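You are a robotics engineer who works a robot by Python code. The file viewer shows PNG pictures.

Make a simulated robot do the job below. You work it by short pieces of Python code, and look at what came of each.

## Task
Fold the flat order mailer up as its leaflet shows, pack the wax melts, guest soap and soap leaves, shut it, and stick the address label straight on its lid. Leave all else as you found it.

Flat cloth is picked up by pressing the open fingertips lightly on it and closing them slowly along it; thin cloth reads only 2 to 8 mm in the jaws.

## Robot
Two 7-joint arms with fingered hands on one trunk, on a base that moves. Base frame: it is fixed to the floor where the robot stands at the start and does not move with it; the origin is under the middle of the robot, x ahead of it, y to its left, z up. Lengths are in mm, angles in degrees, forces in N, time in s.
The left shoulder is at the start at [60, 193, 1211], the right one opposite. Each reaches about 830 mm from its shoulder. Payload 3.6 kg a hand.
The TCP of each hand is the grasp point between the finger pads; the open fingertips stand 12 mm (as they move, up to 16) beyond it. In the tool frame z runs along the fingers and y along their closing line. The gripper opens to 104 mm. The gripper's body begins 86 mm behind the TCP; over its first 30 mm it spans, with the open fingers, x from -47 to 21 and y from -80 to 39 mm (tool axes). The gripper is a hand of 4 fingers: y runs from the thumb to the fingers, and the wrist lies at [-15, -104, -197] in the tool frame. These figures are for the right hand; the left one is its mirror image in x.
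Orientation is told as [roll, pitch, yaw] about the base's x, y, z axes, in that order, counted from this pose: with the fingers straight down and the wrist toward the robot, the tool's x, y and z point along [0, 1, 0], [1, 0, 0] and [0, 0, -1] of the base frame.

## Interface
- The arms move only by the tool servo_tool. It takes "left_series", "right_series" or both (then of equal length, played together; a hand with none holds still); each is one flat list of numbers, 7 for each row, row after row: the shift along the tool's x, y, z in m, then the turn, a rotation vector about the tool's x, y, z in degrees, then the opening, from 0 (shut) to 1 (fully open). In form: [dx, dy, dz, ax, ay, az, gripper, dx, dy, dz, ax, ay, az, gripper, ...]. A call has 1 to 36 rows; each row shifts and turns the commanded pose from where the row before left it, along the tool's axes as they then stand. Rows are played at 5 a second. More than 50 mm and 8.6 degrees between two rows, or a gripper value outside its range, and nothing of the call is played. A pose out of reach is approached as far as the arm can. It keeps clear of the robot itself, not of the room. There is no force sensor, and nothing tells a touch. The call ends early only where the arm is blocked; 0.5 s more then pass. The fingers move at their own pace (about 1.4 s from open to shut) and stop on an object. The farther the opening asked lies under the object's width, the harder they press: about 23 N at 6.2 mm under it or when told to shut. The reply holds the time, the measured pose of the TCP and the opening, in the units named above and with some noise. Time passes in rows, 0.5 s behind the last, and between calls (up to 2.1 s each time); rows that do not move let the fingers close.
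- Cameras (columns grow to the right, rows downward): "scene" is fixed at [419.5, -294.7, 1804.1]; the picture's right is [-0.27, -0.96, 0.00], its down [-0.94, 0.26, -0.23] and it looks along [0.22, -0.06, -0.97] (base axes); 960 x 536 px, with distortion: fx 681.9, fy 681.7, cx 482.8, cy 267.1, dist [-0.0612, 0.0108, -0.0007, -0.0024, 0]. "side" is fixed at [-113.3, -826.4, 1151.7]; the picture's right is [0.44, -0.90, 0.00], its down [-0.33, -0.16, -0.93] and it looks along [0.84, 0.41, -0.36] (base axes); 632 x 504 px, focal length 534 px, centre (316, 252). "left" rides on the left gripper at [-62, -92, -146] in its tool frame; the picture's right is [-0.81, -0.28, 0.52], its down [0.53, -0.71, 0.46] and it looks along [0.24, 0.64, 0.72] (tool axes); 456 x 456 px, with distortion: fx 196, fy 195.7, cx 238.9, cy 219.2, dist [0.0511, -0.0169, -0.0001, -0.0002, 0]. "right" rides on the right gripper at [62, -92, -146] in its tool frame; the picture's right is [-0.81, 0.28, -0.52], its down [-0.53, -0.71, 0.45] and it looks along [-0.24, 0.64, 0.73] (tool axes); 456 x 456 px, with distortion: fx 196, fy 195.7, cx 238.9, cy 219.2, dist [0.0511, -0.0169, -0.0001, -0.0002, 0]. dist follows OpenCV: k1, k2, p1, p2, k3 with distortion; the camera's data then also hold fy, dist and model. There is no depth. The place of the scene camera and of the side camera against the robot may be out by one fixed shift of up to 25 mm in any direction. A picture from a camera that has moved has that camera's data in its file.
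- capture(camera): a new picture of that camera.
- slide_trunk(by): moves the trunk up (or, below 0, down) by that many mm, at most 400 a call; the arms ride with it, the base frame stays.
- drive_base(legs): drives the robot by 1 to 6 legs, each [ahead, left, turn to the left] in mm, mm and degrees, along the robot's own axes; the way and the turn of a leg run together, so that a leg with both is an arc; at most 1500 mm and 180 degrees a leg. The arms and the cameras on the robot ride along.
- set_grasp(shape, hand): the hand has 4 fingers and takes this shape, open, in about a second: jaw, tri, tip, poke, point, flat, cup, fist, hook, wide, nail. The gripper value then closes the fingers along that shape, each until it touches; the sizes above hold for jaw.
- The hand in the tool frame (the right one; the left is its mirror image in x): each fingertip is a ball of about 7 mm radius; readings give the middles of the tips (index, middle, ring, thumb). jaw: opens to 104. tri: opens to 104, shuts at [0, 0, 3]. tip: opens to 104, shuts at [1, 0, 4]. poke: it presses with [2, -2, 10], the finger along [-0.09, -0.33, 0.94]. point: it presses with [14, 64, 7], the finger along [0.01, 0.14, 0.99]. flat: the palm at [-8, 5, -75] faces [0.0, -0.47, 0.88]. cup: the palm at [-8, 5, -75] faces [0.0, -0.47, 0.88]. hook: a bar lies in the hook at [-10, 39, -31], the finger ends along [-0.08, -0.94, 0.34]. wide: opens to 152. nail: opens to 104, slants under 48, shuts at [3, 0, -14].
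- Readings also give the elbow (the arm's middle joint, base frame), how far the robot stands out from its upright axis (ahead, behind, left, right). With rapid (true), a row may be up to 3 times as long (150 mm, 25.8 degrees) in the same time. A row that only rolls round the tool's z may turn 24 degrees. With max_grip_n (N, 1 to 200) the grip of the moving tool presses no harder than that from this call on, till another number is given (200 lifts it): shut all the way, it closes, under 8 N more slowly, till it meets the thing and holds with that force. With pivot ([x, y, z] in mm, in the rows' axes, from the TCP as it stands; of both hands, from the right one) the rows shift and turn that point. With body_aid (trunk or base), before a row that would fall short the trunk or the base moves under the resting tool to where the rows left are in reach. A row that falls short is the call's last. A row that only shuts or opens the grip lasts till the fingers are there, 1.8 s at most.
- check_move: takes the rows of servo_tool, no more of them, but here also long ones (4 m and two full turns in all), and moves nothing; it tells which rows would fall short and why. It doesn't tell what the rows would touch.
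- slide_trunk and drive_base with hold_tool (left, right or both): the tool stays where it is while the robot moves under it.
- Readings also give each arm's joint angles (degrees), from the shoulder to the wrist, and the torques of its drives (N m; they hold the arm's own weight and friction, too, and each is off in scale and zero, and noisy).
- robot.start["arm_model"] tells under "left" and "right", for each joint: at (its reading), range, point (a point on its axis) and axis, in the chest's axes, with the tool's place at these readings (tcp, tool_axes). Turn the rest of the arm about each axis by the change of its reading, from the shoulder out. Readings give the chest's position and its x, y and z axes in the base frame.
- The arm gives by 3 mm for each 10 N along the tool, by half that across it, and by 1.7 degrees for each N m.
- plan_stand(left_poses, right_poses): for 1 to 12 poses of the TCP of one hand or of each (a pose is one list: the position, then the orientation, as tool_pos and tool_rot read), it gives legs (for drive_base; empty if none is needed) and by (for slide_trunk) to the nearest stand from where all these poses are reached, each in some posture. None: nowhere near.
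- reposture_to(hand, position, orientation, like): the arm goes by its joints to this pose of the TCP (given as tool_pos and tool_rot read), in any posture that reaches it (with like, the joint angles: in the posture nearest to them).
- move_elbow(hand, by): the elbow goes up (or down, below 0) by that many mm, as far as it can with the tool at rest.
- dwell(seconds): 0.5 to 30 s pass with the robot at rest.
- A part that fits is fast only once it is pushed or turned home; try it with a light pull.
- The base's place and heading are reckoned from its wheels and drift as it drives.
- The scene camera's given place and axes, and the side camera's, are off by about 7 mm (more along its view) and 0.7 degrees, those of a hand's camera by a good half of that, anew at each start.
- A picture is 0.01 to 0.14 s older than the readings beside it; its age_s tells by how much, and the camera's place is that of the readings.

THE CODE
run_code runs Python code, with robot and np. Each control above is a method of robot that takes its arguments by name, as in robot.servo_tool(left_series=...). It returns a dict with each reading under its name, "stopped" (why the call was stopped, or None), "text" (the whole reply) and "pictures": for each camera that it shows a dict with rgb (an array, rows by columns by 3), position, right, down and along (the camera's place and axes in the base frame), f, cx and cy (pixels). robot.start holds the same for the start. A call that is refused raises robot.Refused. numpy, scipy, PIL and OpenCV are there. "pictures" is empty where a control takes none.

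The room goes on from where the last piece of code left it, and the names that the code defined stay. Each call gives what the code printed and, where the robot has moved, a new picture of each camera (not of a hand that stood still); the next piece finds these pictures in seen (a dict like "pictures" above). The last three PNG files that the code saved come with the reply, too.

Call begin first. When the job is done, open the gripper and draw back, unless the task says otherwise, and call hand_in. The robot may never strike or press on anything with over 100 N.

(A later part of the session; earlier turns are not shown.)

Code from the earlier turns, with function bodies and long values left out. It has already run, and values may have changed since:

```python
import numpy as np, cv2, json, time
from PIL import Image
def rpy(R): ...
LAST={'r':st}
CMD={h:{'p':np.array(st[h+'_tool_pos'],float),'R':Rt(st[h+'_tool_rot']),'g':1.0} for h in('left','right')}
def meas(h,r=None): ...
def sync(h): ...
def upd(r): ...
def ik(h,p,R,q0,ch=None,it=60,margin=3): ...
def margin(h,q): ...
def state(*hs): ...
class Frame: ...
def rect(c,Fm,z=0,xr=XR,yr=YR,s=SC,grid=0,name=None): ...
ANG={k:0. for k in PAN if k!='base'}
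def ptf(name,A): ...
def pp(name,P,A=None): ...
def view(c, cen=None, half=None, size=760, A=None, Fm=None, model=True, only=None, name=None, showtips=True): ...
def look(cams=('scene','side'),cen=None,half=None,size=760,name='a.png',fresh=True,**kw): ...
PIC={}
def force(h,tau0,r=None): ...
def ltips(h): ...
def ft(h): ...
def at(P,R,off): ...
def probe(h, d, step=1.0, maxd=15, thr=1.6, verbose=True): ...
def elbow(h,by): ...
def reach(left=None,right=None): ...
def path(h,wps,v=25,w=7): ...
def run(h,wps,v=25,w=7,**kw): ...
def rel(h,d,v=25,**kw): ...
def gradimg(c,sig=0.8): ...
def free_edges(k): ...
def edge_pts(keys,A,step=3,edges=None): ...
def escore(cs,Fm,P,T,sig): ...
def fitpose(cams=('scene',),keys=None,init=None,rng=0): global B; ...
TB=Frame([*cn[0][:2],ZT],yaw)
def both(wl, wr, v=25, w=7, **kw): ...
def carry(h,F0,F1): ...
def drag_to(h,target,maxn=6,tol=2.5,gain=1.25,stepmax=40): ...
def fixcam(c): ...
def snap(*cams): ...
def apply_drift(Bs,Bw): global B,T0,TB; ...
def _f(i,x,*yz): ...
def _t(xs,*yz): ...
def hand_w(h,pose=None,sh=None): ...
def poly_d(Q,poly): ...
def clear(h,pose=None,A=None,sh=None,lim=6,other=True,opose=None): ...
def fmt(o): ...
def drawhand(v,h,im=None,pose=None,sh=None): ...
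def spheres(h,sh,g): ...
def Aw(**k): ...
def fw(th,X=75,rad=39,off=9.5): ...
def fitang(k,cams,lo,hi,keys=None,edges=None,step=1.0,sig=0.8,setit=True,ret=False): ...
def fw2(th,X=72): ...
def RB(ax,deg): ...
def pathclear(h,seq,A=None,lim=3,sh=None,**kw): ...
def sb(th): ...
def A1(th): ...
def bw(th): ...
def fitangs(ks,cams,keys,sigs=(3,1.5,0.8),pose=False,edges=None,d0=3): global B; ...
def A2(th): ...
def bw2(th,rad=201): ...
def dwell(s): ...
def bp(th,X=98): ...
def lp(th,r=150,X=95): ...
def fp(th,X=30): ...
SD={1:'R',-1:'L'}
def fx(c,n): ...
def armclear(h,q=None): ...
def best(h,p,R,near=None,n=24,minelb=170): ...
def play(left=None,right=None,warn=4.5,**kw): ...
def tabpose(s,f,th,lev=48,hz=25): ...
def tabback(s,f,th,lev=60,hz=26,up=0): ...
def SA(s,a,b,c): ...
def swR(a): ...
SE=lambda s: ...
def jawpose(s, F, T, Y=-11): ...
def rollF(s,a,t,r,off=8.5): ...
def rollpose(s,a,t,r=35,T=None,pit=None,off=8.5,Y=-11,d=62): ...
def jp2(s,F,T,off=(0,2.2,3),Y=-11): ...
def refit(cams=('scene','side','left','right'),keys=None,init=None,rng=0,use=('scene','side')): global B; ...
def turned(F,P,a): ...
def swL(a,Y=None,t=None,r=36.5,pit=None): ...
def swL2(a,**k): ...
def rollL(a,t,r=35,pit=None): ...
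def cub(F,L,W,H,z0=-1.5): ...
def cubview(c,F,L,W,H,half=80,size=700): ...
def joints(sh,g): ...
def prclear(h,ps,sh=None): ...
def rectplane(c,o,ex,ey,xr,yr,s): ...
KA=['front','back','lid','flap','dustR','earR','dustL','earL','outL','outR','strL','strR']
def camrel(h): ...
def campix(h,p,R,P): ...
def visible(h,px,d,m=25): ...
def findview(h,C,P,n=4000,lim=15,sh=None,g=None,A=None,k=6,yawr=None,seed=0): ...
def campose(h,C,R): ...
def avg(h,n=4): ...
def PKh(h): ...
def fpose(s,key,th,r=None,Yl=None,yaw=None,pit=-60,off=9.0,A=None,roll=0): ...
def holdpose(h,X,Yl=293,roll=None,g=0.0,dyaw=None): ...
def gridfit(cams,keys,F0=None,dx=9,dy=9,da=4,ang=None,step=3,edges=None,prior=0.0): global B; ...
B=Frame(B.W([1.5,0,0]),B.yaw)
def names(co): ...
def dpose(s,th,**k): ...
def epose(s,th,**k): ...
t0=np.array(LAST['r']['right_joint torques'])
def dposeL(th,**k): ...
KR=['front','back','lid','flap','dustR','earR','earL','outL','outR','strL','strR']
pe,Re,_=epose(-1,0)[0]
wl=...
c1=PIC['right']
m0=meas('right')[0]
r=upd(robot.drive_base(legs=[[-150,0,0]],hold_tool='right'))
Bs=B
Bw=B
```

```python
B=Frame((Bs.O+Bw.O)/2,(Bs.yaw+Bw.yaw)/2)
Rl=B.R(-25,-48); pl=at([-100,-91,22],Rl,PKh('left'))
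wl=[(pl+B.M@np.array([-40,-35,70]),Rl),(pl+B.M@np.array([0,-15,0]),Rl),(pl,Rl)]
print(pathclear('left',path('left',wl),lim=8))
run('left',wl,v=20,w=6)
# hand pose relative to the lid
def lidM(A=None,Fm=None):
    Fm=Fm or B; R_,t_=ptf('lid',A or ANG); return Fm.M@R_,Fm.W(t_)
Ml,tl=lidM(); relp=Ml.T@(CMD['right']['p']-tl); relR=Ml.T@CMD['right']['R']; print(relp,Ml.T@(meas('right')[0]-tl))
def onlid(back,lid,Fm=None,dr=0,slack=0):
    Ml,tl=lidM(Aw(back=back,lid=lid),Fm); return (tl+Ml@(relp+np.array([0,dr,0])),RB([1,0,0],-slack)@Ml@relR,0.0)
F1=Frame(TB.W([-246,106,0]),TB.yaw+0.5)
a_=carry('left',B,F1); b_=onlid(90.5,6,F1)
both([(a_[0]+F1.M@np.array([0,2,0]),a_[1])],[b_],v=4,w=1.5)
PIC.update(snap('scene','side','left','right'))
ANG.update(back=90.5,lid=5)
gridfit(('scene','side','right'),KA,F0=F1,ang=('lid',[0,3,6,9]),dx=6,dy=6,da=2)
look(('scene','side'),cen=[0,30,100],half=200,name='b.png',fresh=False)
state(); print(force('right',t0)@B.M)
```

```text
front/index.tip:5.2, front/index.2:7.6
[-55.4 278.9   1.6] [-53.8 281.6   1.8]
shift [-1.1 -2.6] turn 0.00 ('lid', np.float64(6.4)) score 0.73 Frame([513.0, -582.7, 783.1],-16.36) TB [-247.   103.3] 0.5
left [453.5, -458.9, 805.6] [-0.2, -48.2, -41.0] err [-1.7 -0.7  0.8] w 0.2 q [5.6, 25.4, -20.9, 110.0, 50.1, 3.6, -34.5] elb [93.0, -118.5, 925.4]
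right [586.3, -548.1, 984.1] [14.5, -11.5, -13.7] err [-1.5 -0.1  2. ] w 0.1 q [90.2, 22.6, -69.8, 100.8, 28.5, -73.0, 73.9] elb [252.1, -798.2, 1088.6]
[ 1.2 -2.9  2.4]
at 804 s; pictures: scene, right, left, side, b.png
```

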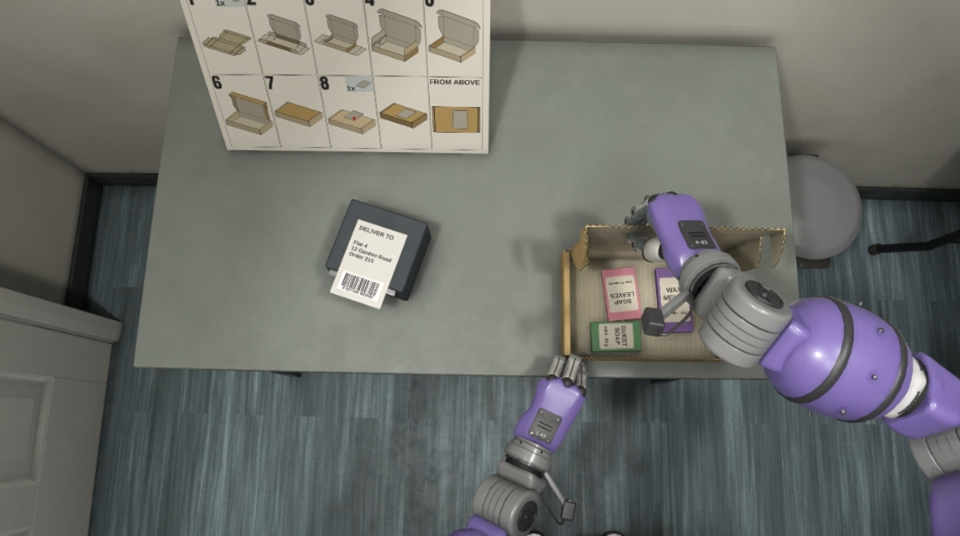

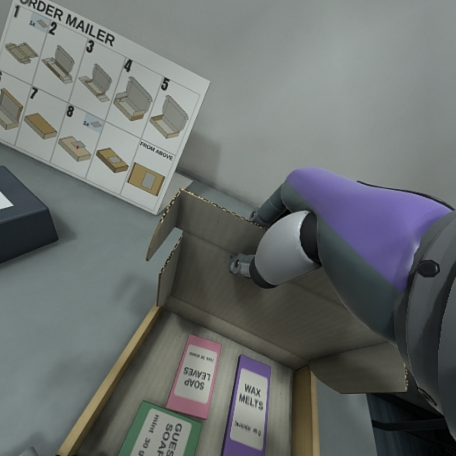

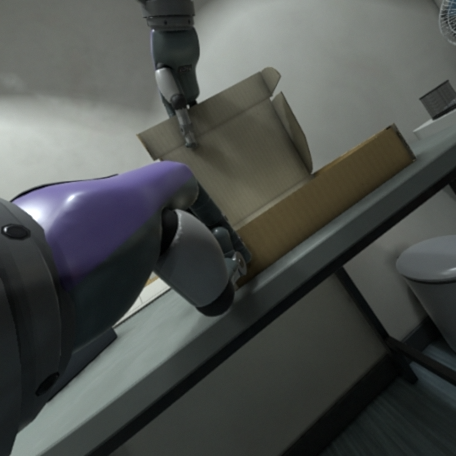

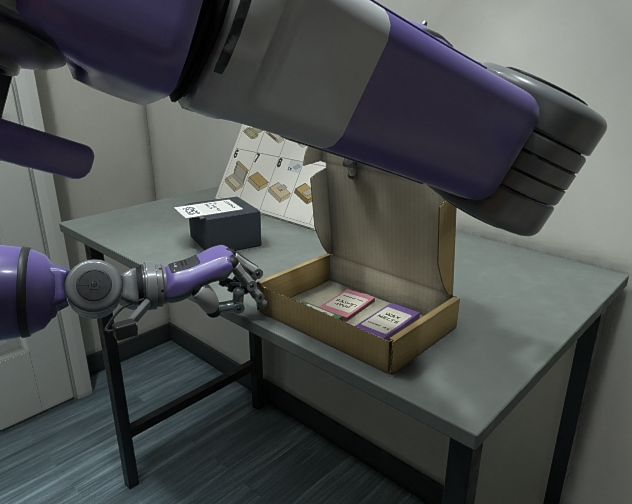

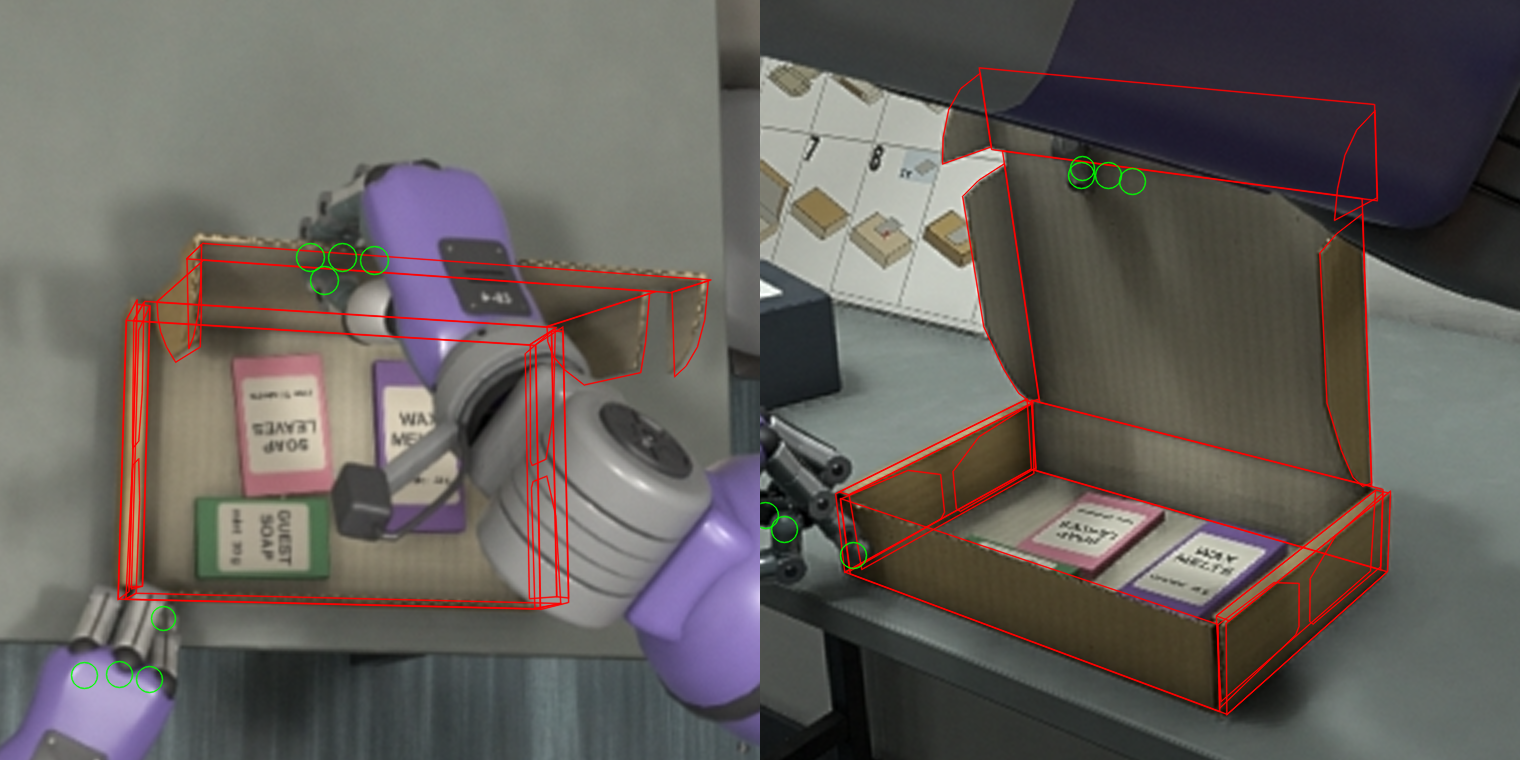

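```python
seq=[onlid(91,l,dr=np.interp(l,[6,30],[0,1.8]),slack=np.interp(l,[6,40],[0,7])) for l in (10,16,22,28,35,42)]
print(pathclear('right',[seq[-1]],Aw(back=91,lid=42),lim=3), fmt(clear('left',None,Aw(back=91,lid=42),lim=15)))
run('right',seq,v=8,w=3)
ANG.update(back=91,lid=42)
PIC.update(snap('scene','side','left','right'))
gridfit(('scene','side','right','left'),KA,ang=('lid',[38,41,44]),dx=3,dy=6,da=1)
look(('scene','side'),cen=[0,10,80],half=190,name='b.png',fresh=False)
state()
```

```text
lid/index.tip:-7.0, lid/middle.tip:-6.3, lid/ring.tip:-5.6, lid/index.2:-4.7, flap/index.2:-4.5, flap/index.tip:-0.8, lid/thumb.tip:-0.3, flap/index.1:-0.2 front/index.tip:0.6, front/index.2:3.0, front/index.1:7.8, inL/index.tip:12.5, tfL/index.tip:13.2, inL/index.2:13.9, tfL/index.2:14.2, table/index.tip:14.4
shift [-0.3  1.4] turn -0.91 ('lid', np.float64(43.0)) score 0.89 Frame([514.5, -582.8, 783.1],-17.27) TB [-247.4  104.8] -0.4
left [454.4, -457.6, 805.7] [-0.3, -48.2, -40.9] err [-0.8  0.6  0.9] w 0.2 q [5.7, 25.3, -21.0, 109.8, 50.1, 3.6, -34.5] elb [93.0, -118.5, 925.4]
right [498.3, -523.0, 943.2] [13.1, -41.0, -13.1] err [-2.6 -1.6  0.7] w 0.1 q [72.1, 28.5, -85.4, 121.5, -27.8, -77.1, 92.2] elb [184.6, -803.1, 1013.6]
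at 807 s; pictures: scene, right, side, b.png
```

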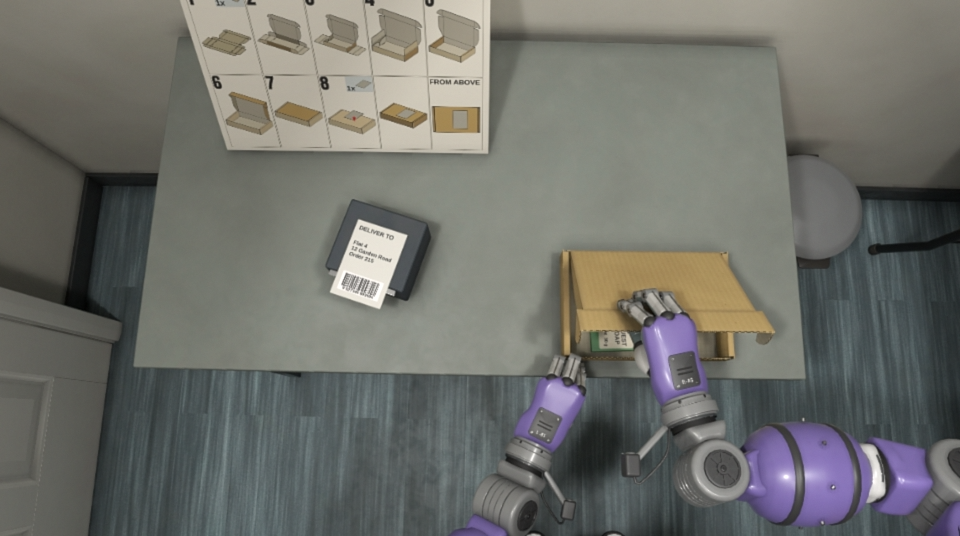

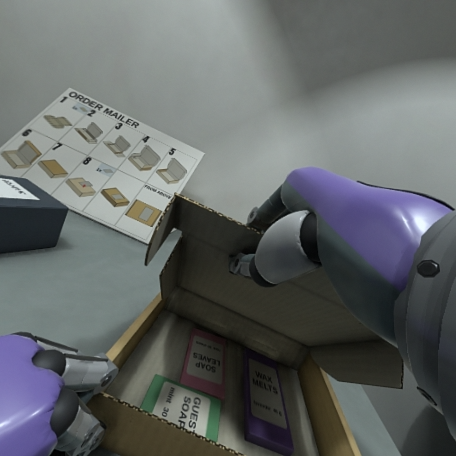

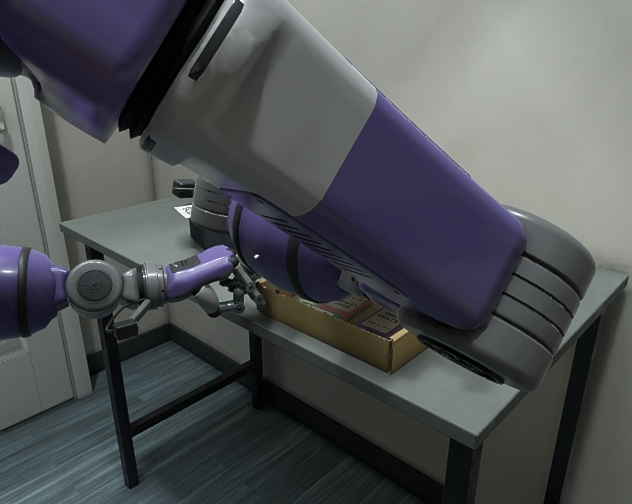

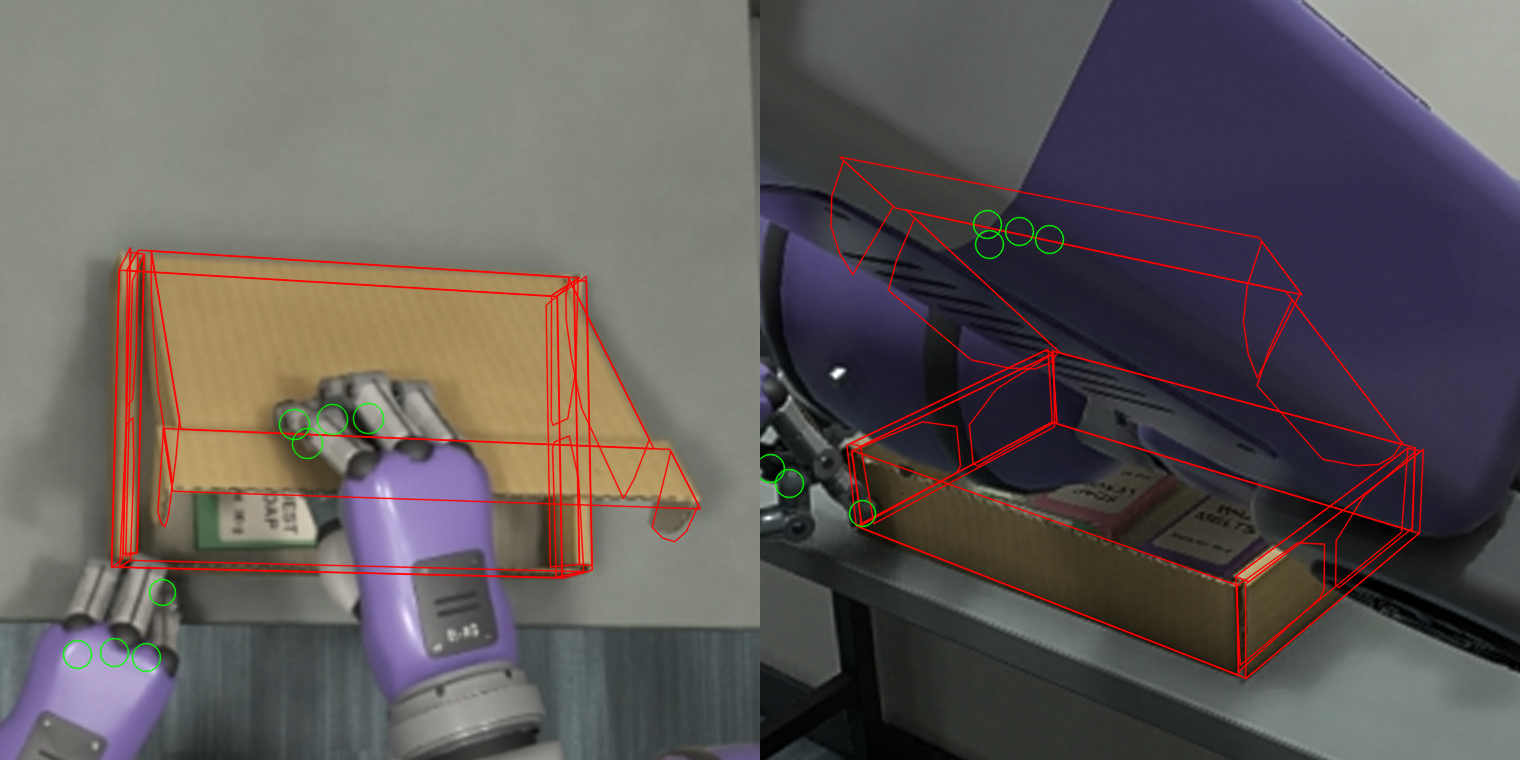

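```python
def FT(g,h='right'): return np.array([-2.5*(1 if h=='right' else -1),7+52*g,4.0])
print(ft('right'),ltips('right'))
Fw=meas('right')[0]+meas('right')[1]@ft('right')[:2].mean(0)
Ml,tl=lidM(); print('tips on lid',Ml.T@(Fw-tl))
def lidpush(l,pit,g=0.8,X=-50,r=148,off=8.5,roll=0,yaw=0,h='right',back=91):
    A=Aw(back=back,lid=l); R=B.R(yaw,pit,roll)
    return (at(pp('lid',(X,126+r,-off),A),R,FT(g,h)),R,g),A
Rc=CMD['right']['R']; Fc=CMD['right']['p']+Rc@FT(0)
print(B.L(Fc),B.L(lidpush(43,-41,0,r=152)[0][0]+Rc@FT(0)))
opn=[(Fc-Rc@FT(g),Rc,g) for g in np.arange(0.1,0.81,0.1)]
print('open',pathclear('right',opn,lim=6))
for l,pit,roll in ((45,-36,10),(52,-30,5),(60,-24,0),(70,-18,0),(80,-14,0),(89,-12,0)):
    ps,A=lidpush(l,pit,roll=roll); print(l,B.L(ps[0]).round(),fmt(clear('right',ps,A,lim=6)),'| L',fmt({k:v for k,v in clear('left',None,A,lim=12,opose=ps).items() if k[0] not in('front','table','inL','tfL')}))
```

```text
[[  6.8   4.5   4.4]
 [-11.    5.2   2.6]
 [-28.2   4.6  -0.1]
 [  0.2  -5.9   2.8]] [[-60.3 -28.5 161. ]
 [-42.7 -25.2 159.8]
 [-25.4 -23.6 158.4]
 [-52.9 -35.9 154.2]]
tips on lid [-51.5 280.1  -3.3]
[-53.7 -22.8 160.6] [-51.6 -21.2 162.2]
open flap/index.0:-5.6, lid/index.tip:-5.2, lid/middle.tip:-4.1, flap/index.1:-3.5, flap/index.2:-3.4, lid/index.2:-3.3, lid/ring.tip:-3.2, flap/index.tip:-1.9
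45 [-52. -65. 131.] lid/index.tip:-1.0, lid/middle.tip:-0.6, lid/ring.tip:-0.5, lid/index.2:0.0, flap/index.2:0.7, flap/index.1:2.1, flap/index.0:2.9, flap/index.tip:3.4 | L 
52 [-52. -79. 122.] lid/index.tip:-0.7, lid/middle.tip:-0.7, lid/ring.tip:0.3, lid/index.2:1.5, flap/index.2:2.4, flap/index.tip:4.0, flap/ring.tip:4.7, lid/middle.2:5.2 | L 
60 [-53. -93. 110.] lid/index.tip:-0.8, lid/middle.tip:-0.4, lid/ring.tip:2.0, lid/index.2:2.7, flap/index.2:4.0, flap/index.tip:4.5, flap/ring.tip:4.8, flap/middle.tip:5.6 | L earL/middle.0:9.2
70 [ -52. -107.   92.] lid/index.tip:-0.5, lid/middle.tip:-0.4, lid/ring.tip:2.8, lid/index.2:4.1, flap/index.tip:4.6, flap/middle.tip:5.7, flap/index.2:5.8, flap/ring.tip:5.9 | L earL/middle.0:-6.7, earL/middle.1:-3.1, earL/ring.0:4.4, earL/palm:4.8, flap/middle.0:7.0, earL/ring.1:7.2, earL/index.0:9.1, flap/palm:10.1
80 [ -52. -115.   71.] lid/middle.tip:-0.5, lid/index.tip:-0.2, lid/ring.tip:3.2, flap/index.tip:4.8, lid/index.2:5.0, flap/middle.tip:5.7 | L earL/middle.1:-7.5, flap/middle.0:-6.2, earL/middle.2:-6.2, flap/index.0:-5.5, earL/middle.0:-1.6, earL/middle.tip:0.7, earL/ring.0:3.0, lid/middle.0:4.4
89 [ -53. -118.   50.] lid/middle.tip:-0.5, lid/index.tip:0.0, lid/ring.tip:3.4, flap/index.tip:5.0, lid/index.2:5.6, flap/middle.tip:5.6, lid/middle.2:5.9 | L flap/middle.1:-7.5, flap/thumb.tip:-7.3, earL/middle.1:-6.6, flap/middle.2:-6.0, earL/middle.2:-5.9, flap/index.1:-5.3, earL/middle.tip:-3.0, flap/middle.tip:-2.4
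at 807 s; pictures: none, as the robot has not moved
```

```python
seq=[]
for l,pit,roll,g,off,yaw in ((43,-40,12.5,0.08,6,3),(43,-38.5,12,0.17,7,3),(43.5,-37,11,0.26,8,2),(44,-35.5,10,0.35,8.5,2),(44,-34,9,0.44,8.5,2),(44.5,-33,8,0.53,8.5,1),(45,-32,7,0.62,8.5,1),(45.5,-31,6,0.71,8.5,0),(46,-30,5,0.8,8.5,0)):
    ps,A=lidpush(l,pit,g=g,roll=roll,off=off,yaw=yaw,X=-52,r=150); seq.append(ps); print(l,fmt({k:v for k,v in clear('right',ps,A,lim=3).items() if 'tip' not in k[1]}))
play(right=seq)
run('right',[lidpush(l,pit,roll=roll,X=-52,r=149)[0] for l,pit,roll in ((50,-28,3),(55,-26,1))],v=8,w=3)
ANG['lid']=55
wl=[(CMD['left']['p']+B.M@np.array([-15,-25,5]),None),(B.W([-230,-120,70]),B.R(-45,-45))]
print(pathclear('left',path('left',wl)[1:],lim=8))
run('left',wl,v=18)
PIC.update(snap('scene','side','left','right'))
gridfit(('scene','side','right','left'),KA,ang=('lid',[51,54,57]),dx=3,dy=3,da=1)
look(('left','right'),cen=[-60,-20,70],half=130,name='b.png',fresh=False)
state(); print(ltips('right'))
```

```text
43 lid/index.2:-2.9, flap/index.2:-2.8, lid/ring.2:1.7, lid/middle.2:2.0, flap/index.1:2.3
43 lid/index.2:-0.8, flap/index.2:-0.7
43.5 lid/index.2:1.4, flap/index.2:1.6
44 lid/index.2:2.2, flap/index.2:2.5
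44 lid/index.2:1.9, flap/index.2:2.1
44.5 lid/index.2:1.7, flap/index.2:1.9
45 lid/index.2:1.3, flap/index.2:1.6
45.5 lid/index.2:1.1, flap/index.2:1.3
46 lid/index.2:0.8, flap/index.2:1.0

shift [-1.2 -5.6] turn -0.95 ('lid', np.float64(52.7)) score 1.03 Frame([509.4, -580.0, 783.1],-18.21) TB [-248.6   99.2] -1.4
left [467.3, -328.1, 852.3] [-0.2, -45.1, -62.0] err [-0.8 -0.6 -0.8] w 0.2 q [27.6, 76.0, -50.1, 106.6, 35.8, 31.6, 16.6] elb [226.1, 23.5, 1108.6]
right [447.1, -504.9, 904.1] [1.5, -26.0, -17.3] err [-1.1  0.3  1.1] w 83.2 q [69.8, 17.2, -85.3, 122.0, -17.2, -102.6, 82.8] elb [207.5, -748.7, 987.6]
[[ -58.7  -36.8  139.1]
 [ -41.2  -36.1  138.9]
 [ -24.1  -37.4  142.7]
 [ -51.3 -126.1   96.1]]
at 814 s; pictures: scene, right, left, side, b.png
```

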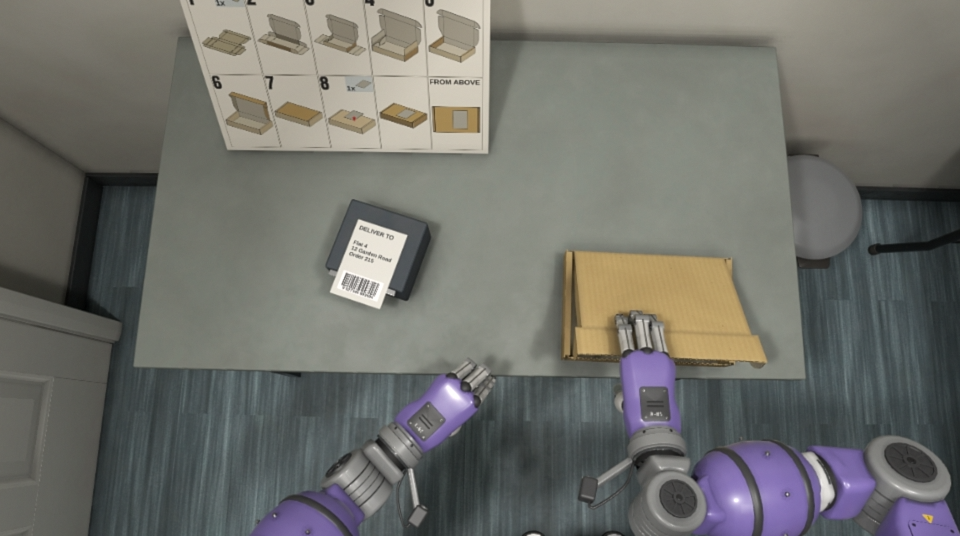

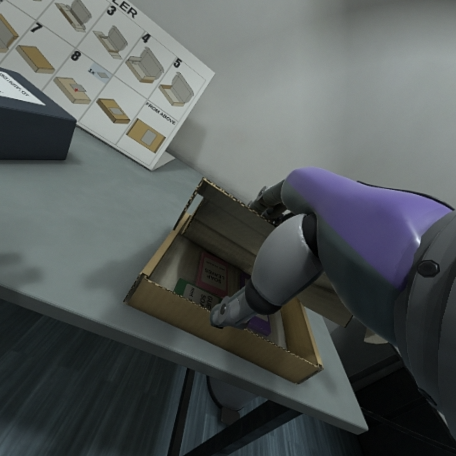

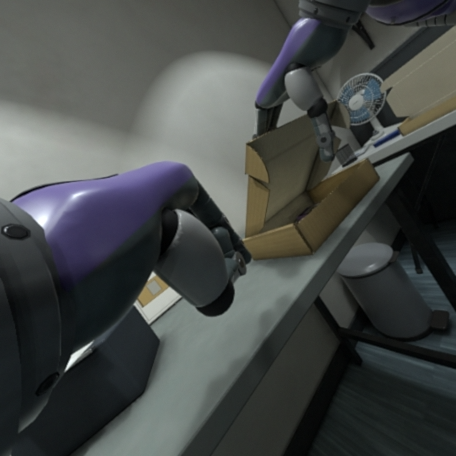

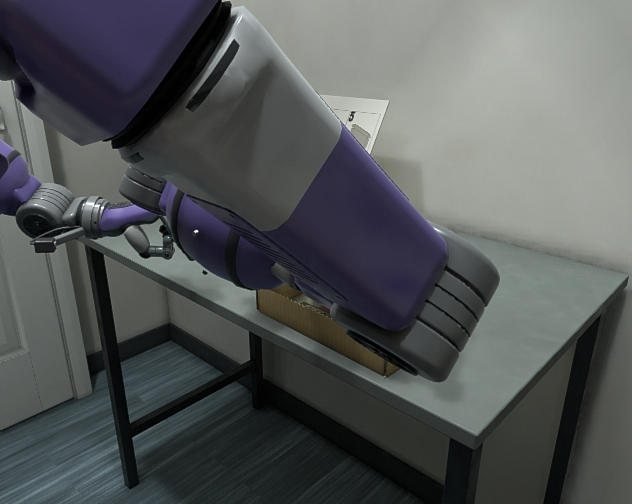

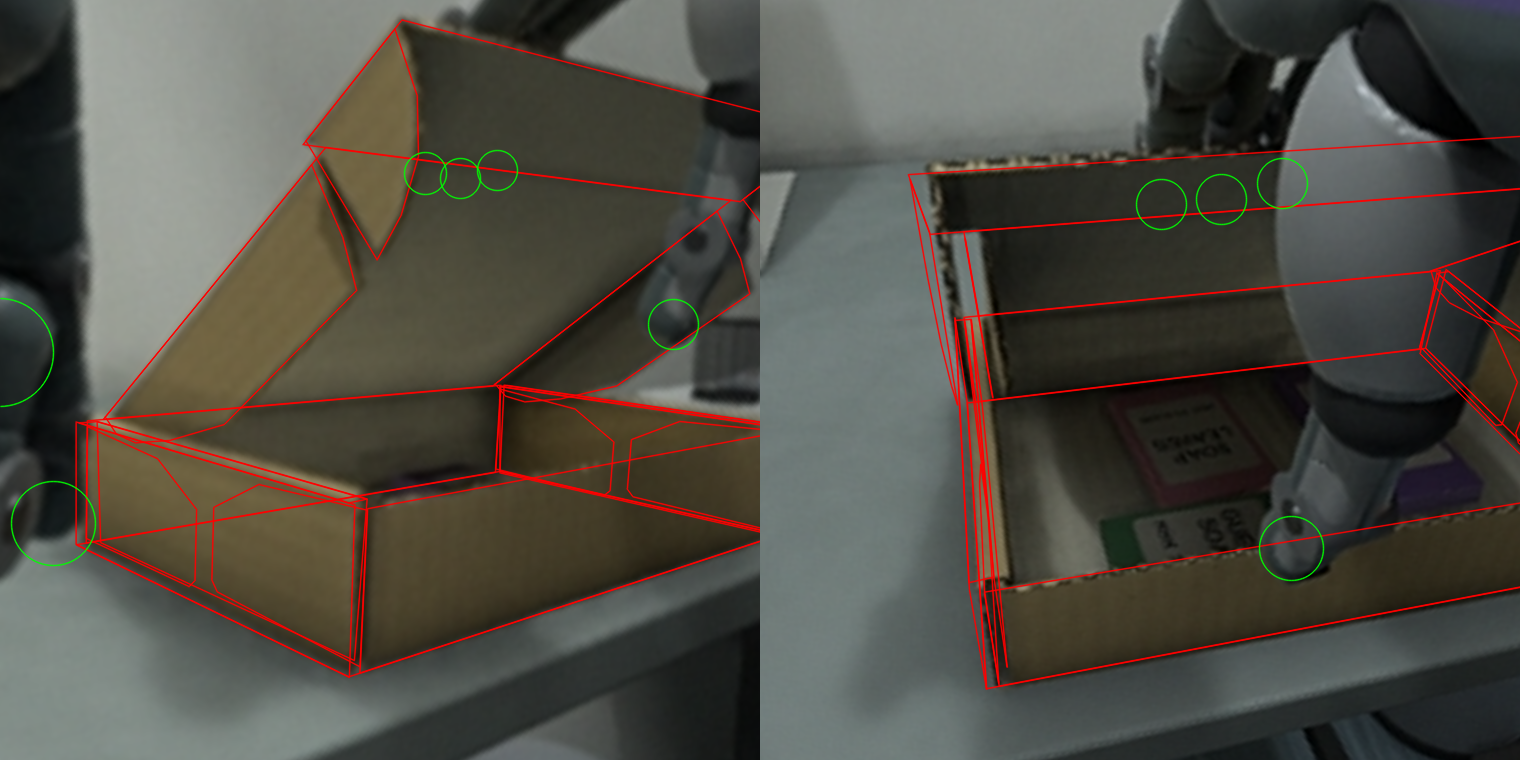

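```python
seq=[lidpush(l,pit,roll=roll,X=-50,r=145)[0] for l,pit,roll in ((56,-25,3),(62,-23,6),(70,-20,8),(78,-18,8),(85,-16,8))]
run('right',seq,v=9,w=3)
ANG['lid']=84
PIC.update(snap('scene','side','left','right'))
gridfit(('scene','side','right','left'),KA,ang=('lid',[81,84,87]),dx=3,dy=3,da=1)
look(('left','right'),cen=[-90,-70,35],half=90,name='b.png',fresh=False)
state(); print(ltips('right'))
```

```text
shift [ 3.2 -2.3] turn -0.73 ('lid', np.float64(84.3)) score 1.10 Frame([506.2, -582.2, 783.1],-18.94) TB [-245.5   96.7] -2.1
left [467.2, -328.6, 852.3] [-0.2, -45.1, -62.0] err [-0.9 -1.1 -0.8] w 0.2 q [27.5, 75.7, -50.3, 106.3, 35.6, 31.5, 16.5] elb [224.5, 21.6, 1107.8]
right [415.9, -495.9, 841.3] [8.0, -15.9, -18.4] err [-1.4 -0.9  1.6] w 83.7 q [62.2, 21.4, -84.5, 120.7, -13.3, -93.1, 89.0] elb [169.4, -763.2, 970.6]
[[ -59.3  -65.3   68.6]
 [ -43.1  -65.1   65.2]
 [ -24.6  -64.4   68.7]
 [ -52.5 -160.6   41.3]]
at 817 s; pictures: scene, right, side, b.png
```

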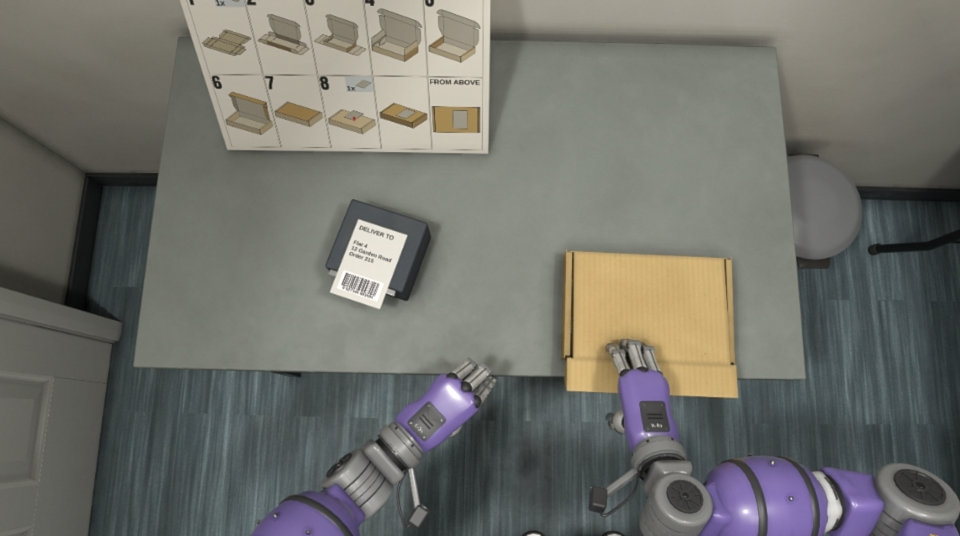

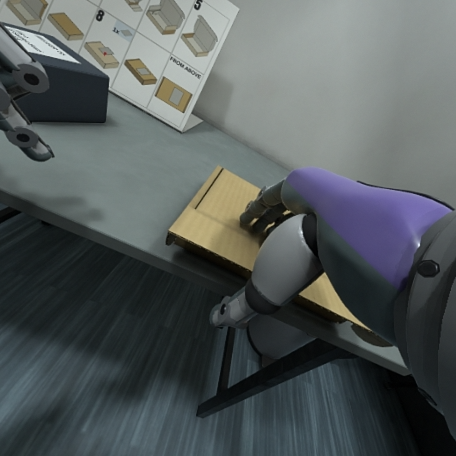

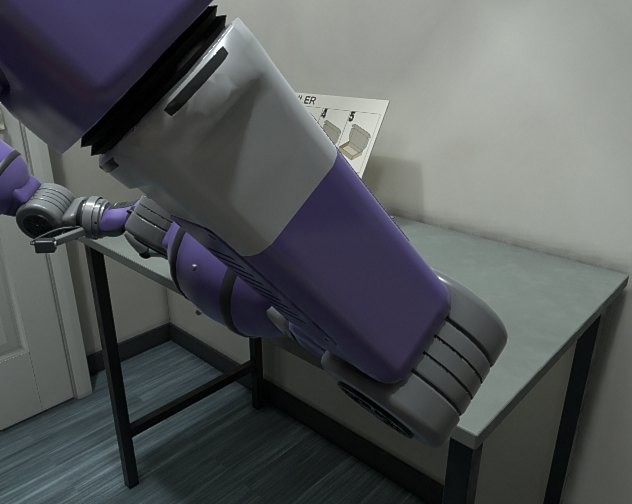

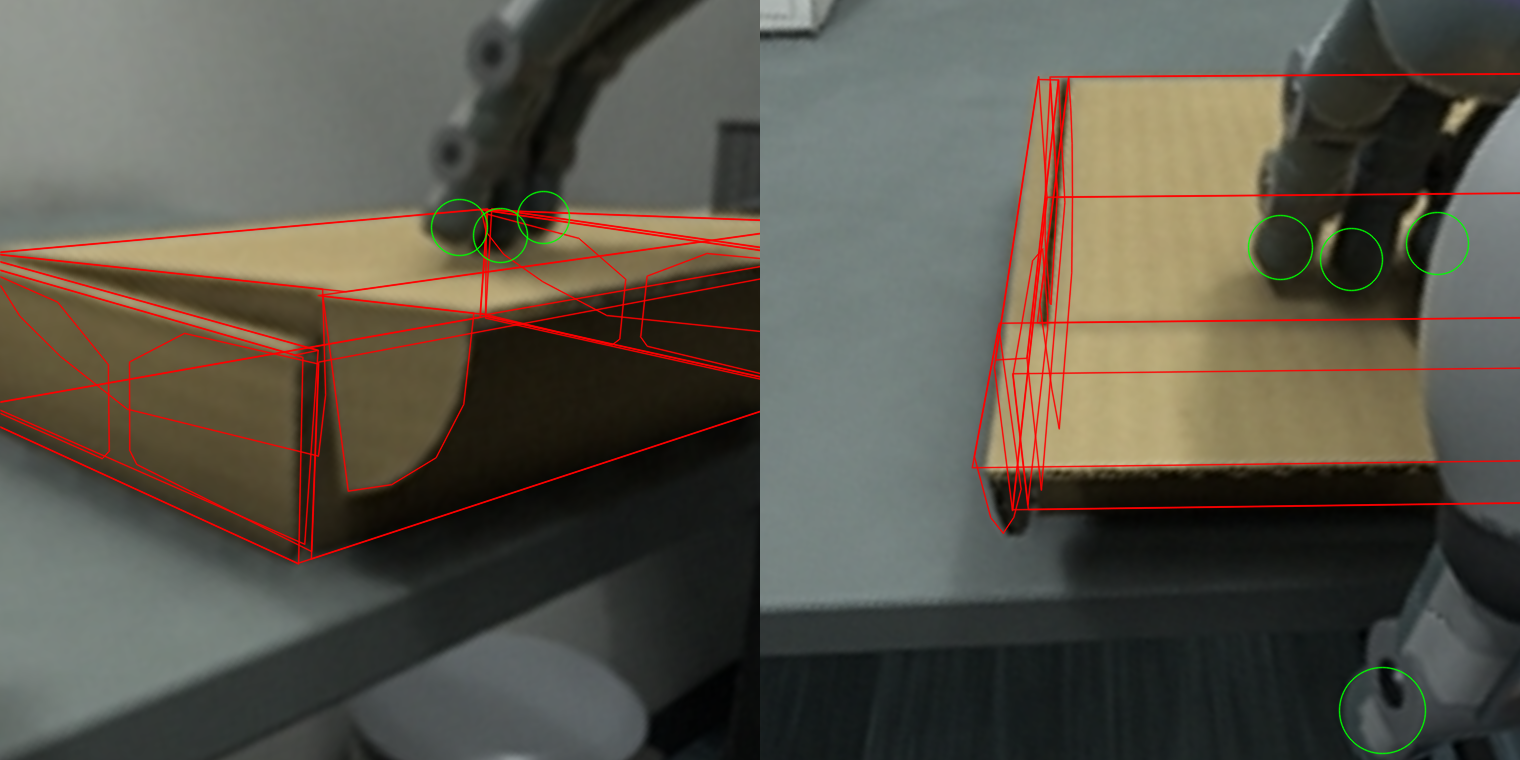

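```python
t0=np.array(LAST['r']['right_joint torques'])
for i in range(8):
    rel('right',[0,0,-2.2 if i else -6],v=3); z=ltips('right')[:3,2]; lag=B.L(meas('right')[0])[2]-B.L(CMD['right']['p'])[2]
    fz=(force('right',t0)@B.M)[2]; print(z,'lag %.1f'%lag,'F %.1f'%fz)
    if z.min()<57 and (fz<-4 or lag>3.2): break
ANG.update(lid=89.3)
res=findview('left',[-120.7,-190,45],[[-121,-79,0],[-121,-79,47],[-121,-127,47],[-121,-100,5]],k=40,n=9000,yawr=(-40,100),lim=14)
res.sort(key=lambda r:-min(abs(r[3][5]),25)-0.3*min(margin('left',r[3]).min(),30))
for e,p,R,q in res[:8]: print('  ',e,B.L(p),q.round(),armclear('left',q),prclear('left',(p,R,1.0)),campix('left',p,R,B.W([[-121,-79,0],[-121,-79,47]]))[0].round().tolist())
```

```text
[63.3 61.8 63.4] lag 2.3 F -0.3
[59.4 57.6 59.4] lag 0.6 F -1.1
[57.7 56.4 57.7] lag 1.1 F 0.9
[56.2 53.8 56.2] lag 1.8 F -0.5
[56.3 53.9 56.3] lag 3.9 F -4.8
   [-68. -60.  51.] [-98.7 -21.9  99.1] [ 24.  35. -36. 100.  39.  27. -35.] {'printer': 185.0, 'leaflet': 413.0, 'table': 85.0, 'wall': 632.0} ('flange', 206.4) [[362.0, 413.0], [269.0, 321.0]]
   [-38. -64.  29.] [-137.8  -16.8   81.8] [ 18.  29. -29. 100.  51.  27. -42.] {'printer': 198.0, 'leaflet': 426.0, 'table': 91.0, 'wall': 645.0} ('palm', 188.5) [[354.0, 357.0], [281.0, 274.0]]
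   [-68. -59.  52.] [-101.7  -21.5   98.8] [ 23.  34. -35. 101.  39.  26. -38.] {'printer': 188.0, 'leaflet': 415.0, 'table': 88.0, 'wall': 634.0} ('flange', 208.4) [[369.0, 403.0], [274.0, 316.0]]
   [-11. -67.  -0.] [-145.4  -15.4   68.5] [ 19.  30. -31.  97.  56.  32. -33.] {'printer': 196.0, 'leaflet': 425.0, 'table': 85.0, 'wall': 644.0} ('palm', 173.4) [[328.0, 353.0], [277.0, 263.0]]
   [-26. -69.  14.] [-138.6  -17.2   83.2] [ 21.  31. -33.  97.  52.  34. -33.] {'printer': 195.0, 'leaflet': 424.0, 'table': 84.0, 'wall': 643.0} ('palm', 181.4) [[343.0, 376.0], [281.0, 280.0]]
   [ -2. -68. -12.] [-143.2  -15.1   68.7] [ 21.  31. -34.  95.  55.  35. -26.] {'printer': 194.0, 'leaflet': 423.0, 'table': 80.0, 'wall': 642.0} ('palm', 169.6) [[318.0, 362.0], [274.0, 268.0]]
   [-48. -68.  36.] [-128.1  -19.5   95.4] [ 21.  32. -33.  99.  47.  33. -37.] {'printer': 193.0, 'leaflet': 422.0, 'table': 86.0, 'wall': 641.0} ('palm', 193.4) [[362.0, 392.0], [284.0, 296.0]]
   [ -1. -64. -10.] [-150.6  -15.1   57.8] [ 19.  29. -30.  96.  59.  31. -32.] {'printer': 198.0, 'leaflet': 427.0, 'table': 85.0, 'wall': 646.0} ('palm', 164.6) [[320.0, 340.0], [276.0, 252.0]]
at 820 s; pictures: scene, right, side
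```

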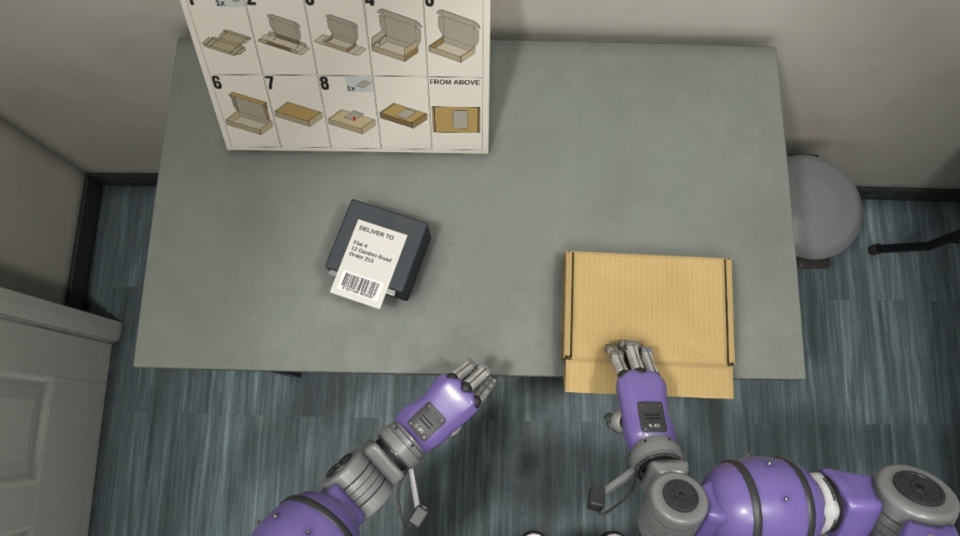

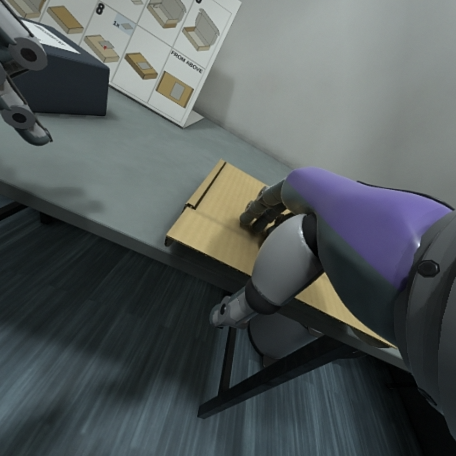

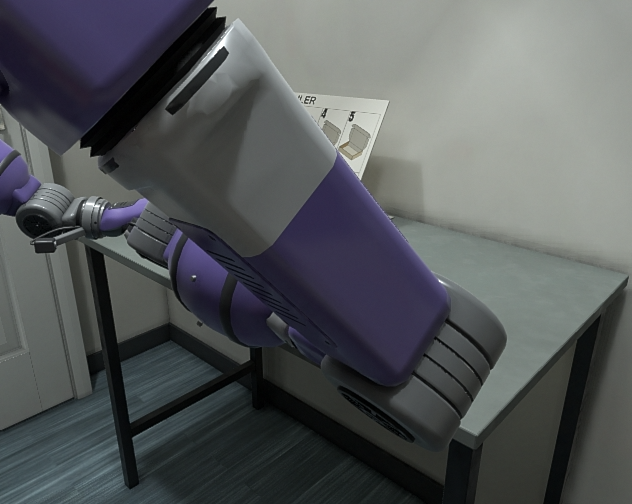

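```python
Rv=B.R(2,-60,-10); pv=campose('left',[-120.7,-180,42],Rv)
print(B.L(pv),fmt(clear('left',(pv,Rv,1.0),lim=25)),campix('left',pv,Rv,B.W([[-121,-79,0],[-121,-79,47],[-121,-127,47]]))[0])
wl=[(pv+B.M@np.array([-45,-20,15]),Rv),(pv,Rv)]
print(pathclear('left',path('left',wl),lim=14))
run('left',wl,v=16,w=6)
def earview(h,s,name='a.png',n=4,half=30):
    c=avg(h,n); print('cam at',B.L(c['position']))
    v1=view(c,[s*120,-84,24],half,900,model=False,showtips=False)['im'].astype(float)
    v1=np.clip(255*(v1/max(np.percentile(v1,97),1))**0.6,0,255).astype(np.uint8)
    v2=view(c,[s*120,-84,24],half+20,900,only=['front','out'+SD[s],'ear'+SD[s],'flap'])['im']
    Image.fromarray(np.hstack([v1[:,150:750],v2[:,100:800]])).save(name)
earview('left',-1)
state()
```

```text
[-159.8   -6.4   42.5] outL/thumb.1:23.6, outL/thumb.0:24.7 [[322.8 319.2]
 [276.2 228.6]
 [271.6 220.9]]

cam at [-119.7 -178.8   42.7]
left [551.4, -429.3, 826.6] [-9.9, -60.1, -17.1] err [-0.6 -0.3  1. ] w 0.2 q [18.2, 25.5, -26.6, 95.9, 64.5, 26.4, -39.1] elb [146.1, -137.6, 913.9]
right [416.5, -495.4, 828.4] [8.1, -16.2, -18.2] err [-0.8 -0.4  3.5] w 82.9 q [62.0, 21.5, -86.0, 118.9, -14.6, -91.3, 90.7] elb [167.7, -763.7, 966.3]
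at 823 s; pictures: scene, left, side, a.png
```

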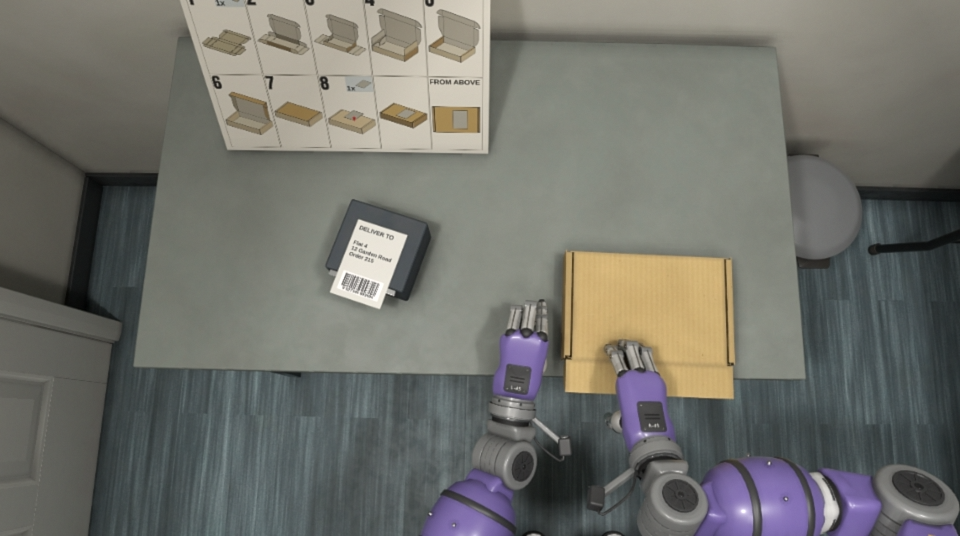

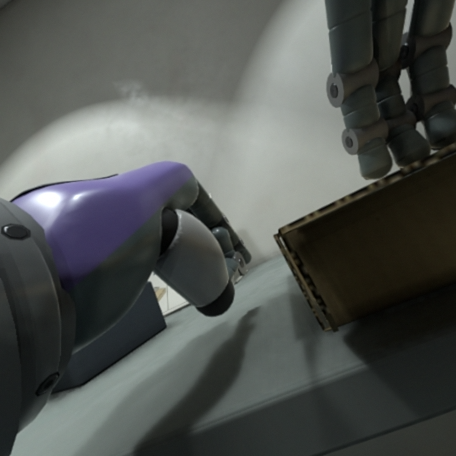

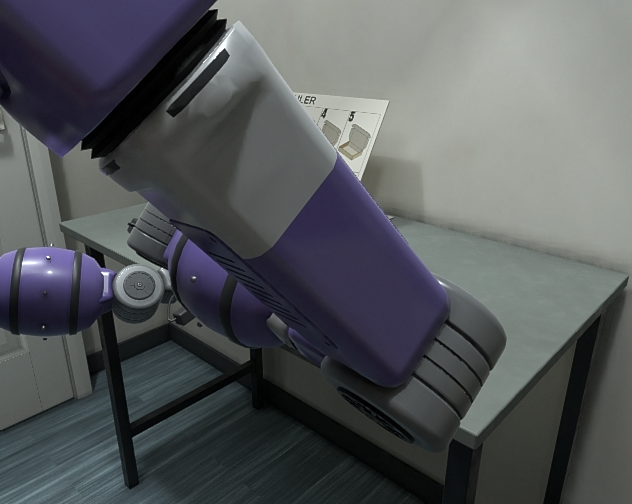

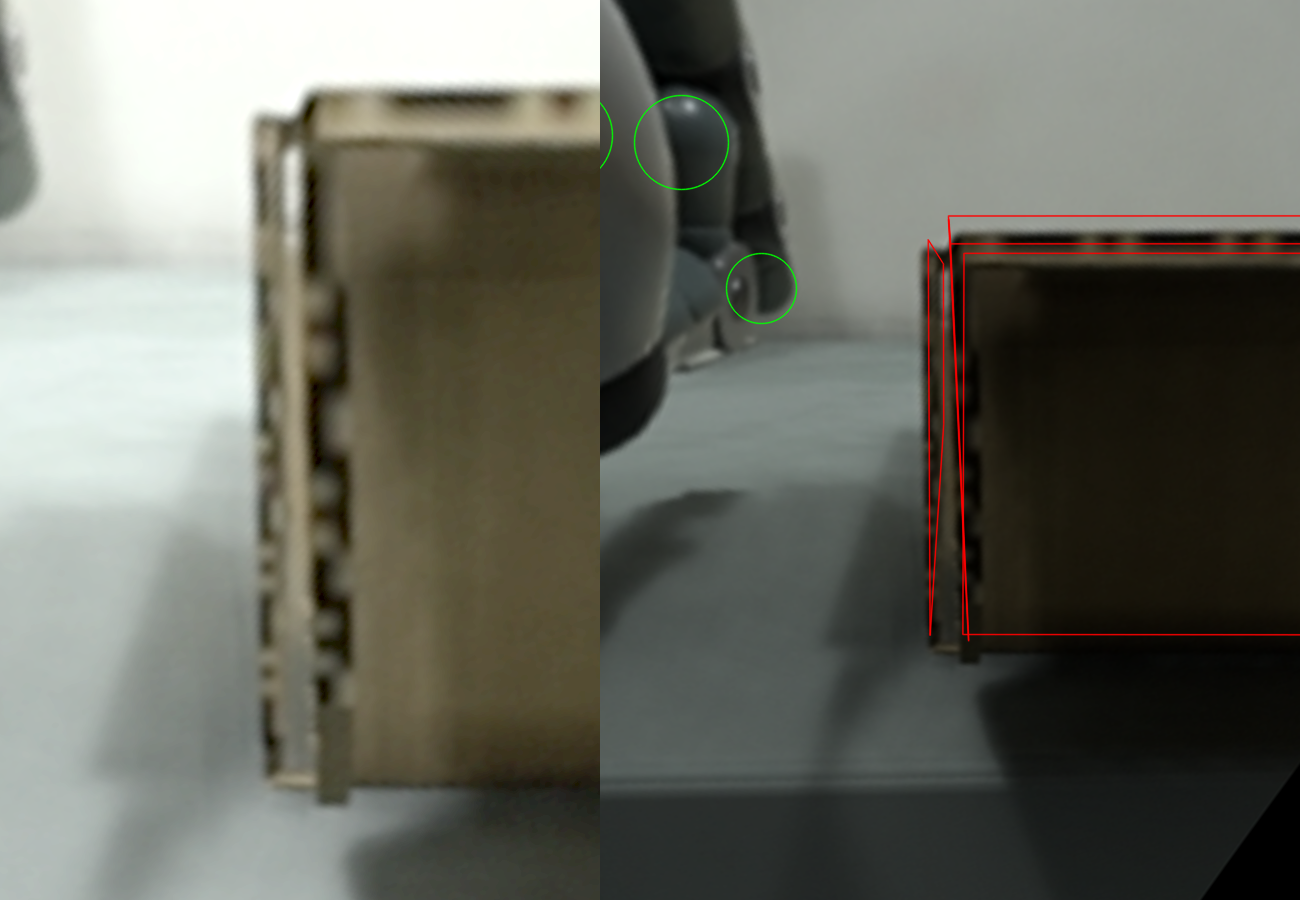

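```python
VL=(pv.copy(),Rv.copy()); EAR0=dict(PIC['left'])
B=Frame(B.W([1.2,0,0]),B.yaw); ANG['earL']=91.5
def thumbpose(h,P,yaw,pit,g=0.6,roll=0):
    R=B.R(yaw,pit,roll); return (at(P,R,[0,-(8+52*g),2.7]),R,g)
ql=np.array(LAST['r']['left_joint angles'])
for yaw,pit in ((0,-72),(10,-72),(14,-68)):
    ps=thumbpose('left',[-112.7,-97,16],yaw,pit); q_,e=ik('left',ps[0],ps[1],ql)
    print(yaw,pit,fmt(clear('left',ps,None,'jaw',lim=9)),q_.round(),round(e,1),armclear('left',q_))
```

```text
0 -72 earL/thumb.tip:-1.5, earL/thumb.2:-1.1, earL/thumb.1:-0.3, front/thumb.tip:8.5 [  9.  20. -34.  97.  50.  48. -44.] 0.1 {'printer': 302.0, 'leaflet': 513.0, 'table': 154.0, 'wall': 724.0}
10 -72 earL/thumb.tip:-1.5, earL/thumb.2:0.1, earL/thumb.1:3.3, OTHER/palm:6.1, front/thumb.tip:8.5 [  7.  11. -31.  96.  50.  52. -52.] 0.2 {'printer': 324.0, 'leaflet': 522.0, 'table': 155.0, 'wall': 725.0}
14 -68 earL/thumb.tip:-1.5, OTHER/palm:0.2, earL/thumb.2:0.5, earL/thumb.1:4.6, flap/thumb.1:6.0, front/thumb.tip:8.5, OTHER/thumb.0:8.6 [  5.   6. -28.  98.  53.  49. -58.] 0.0 {'printer': 331.0, 'leaflet': 523.0, 'table': 155.0, 'wall': 723.0}
at 823 s; pictures: none, as the robot has not moved
```

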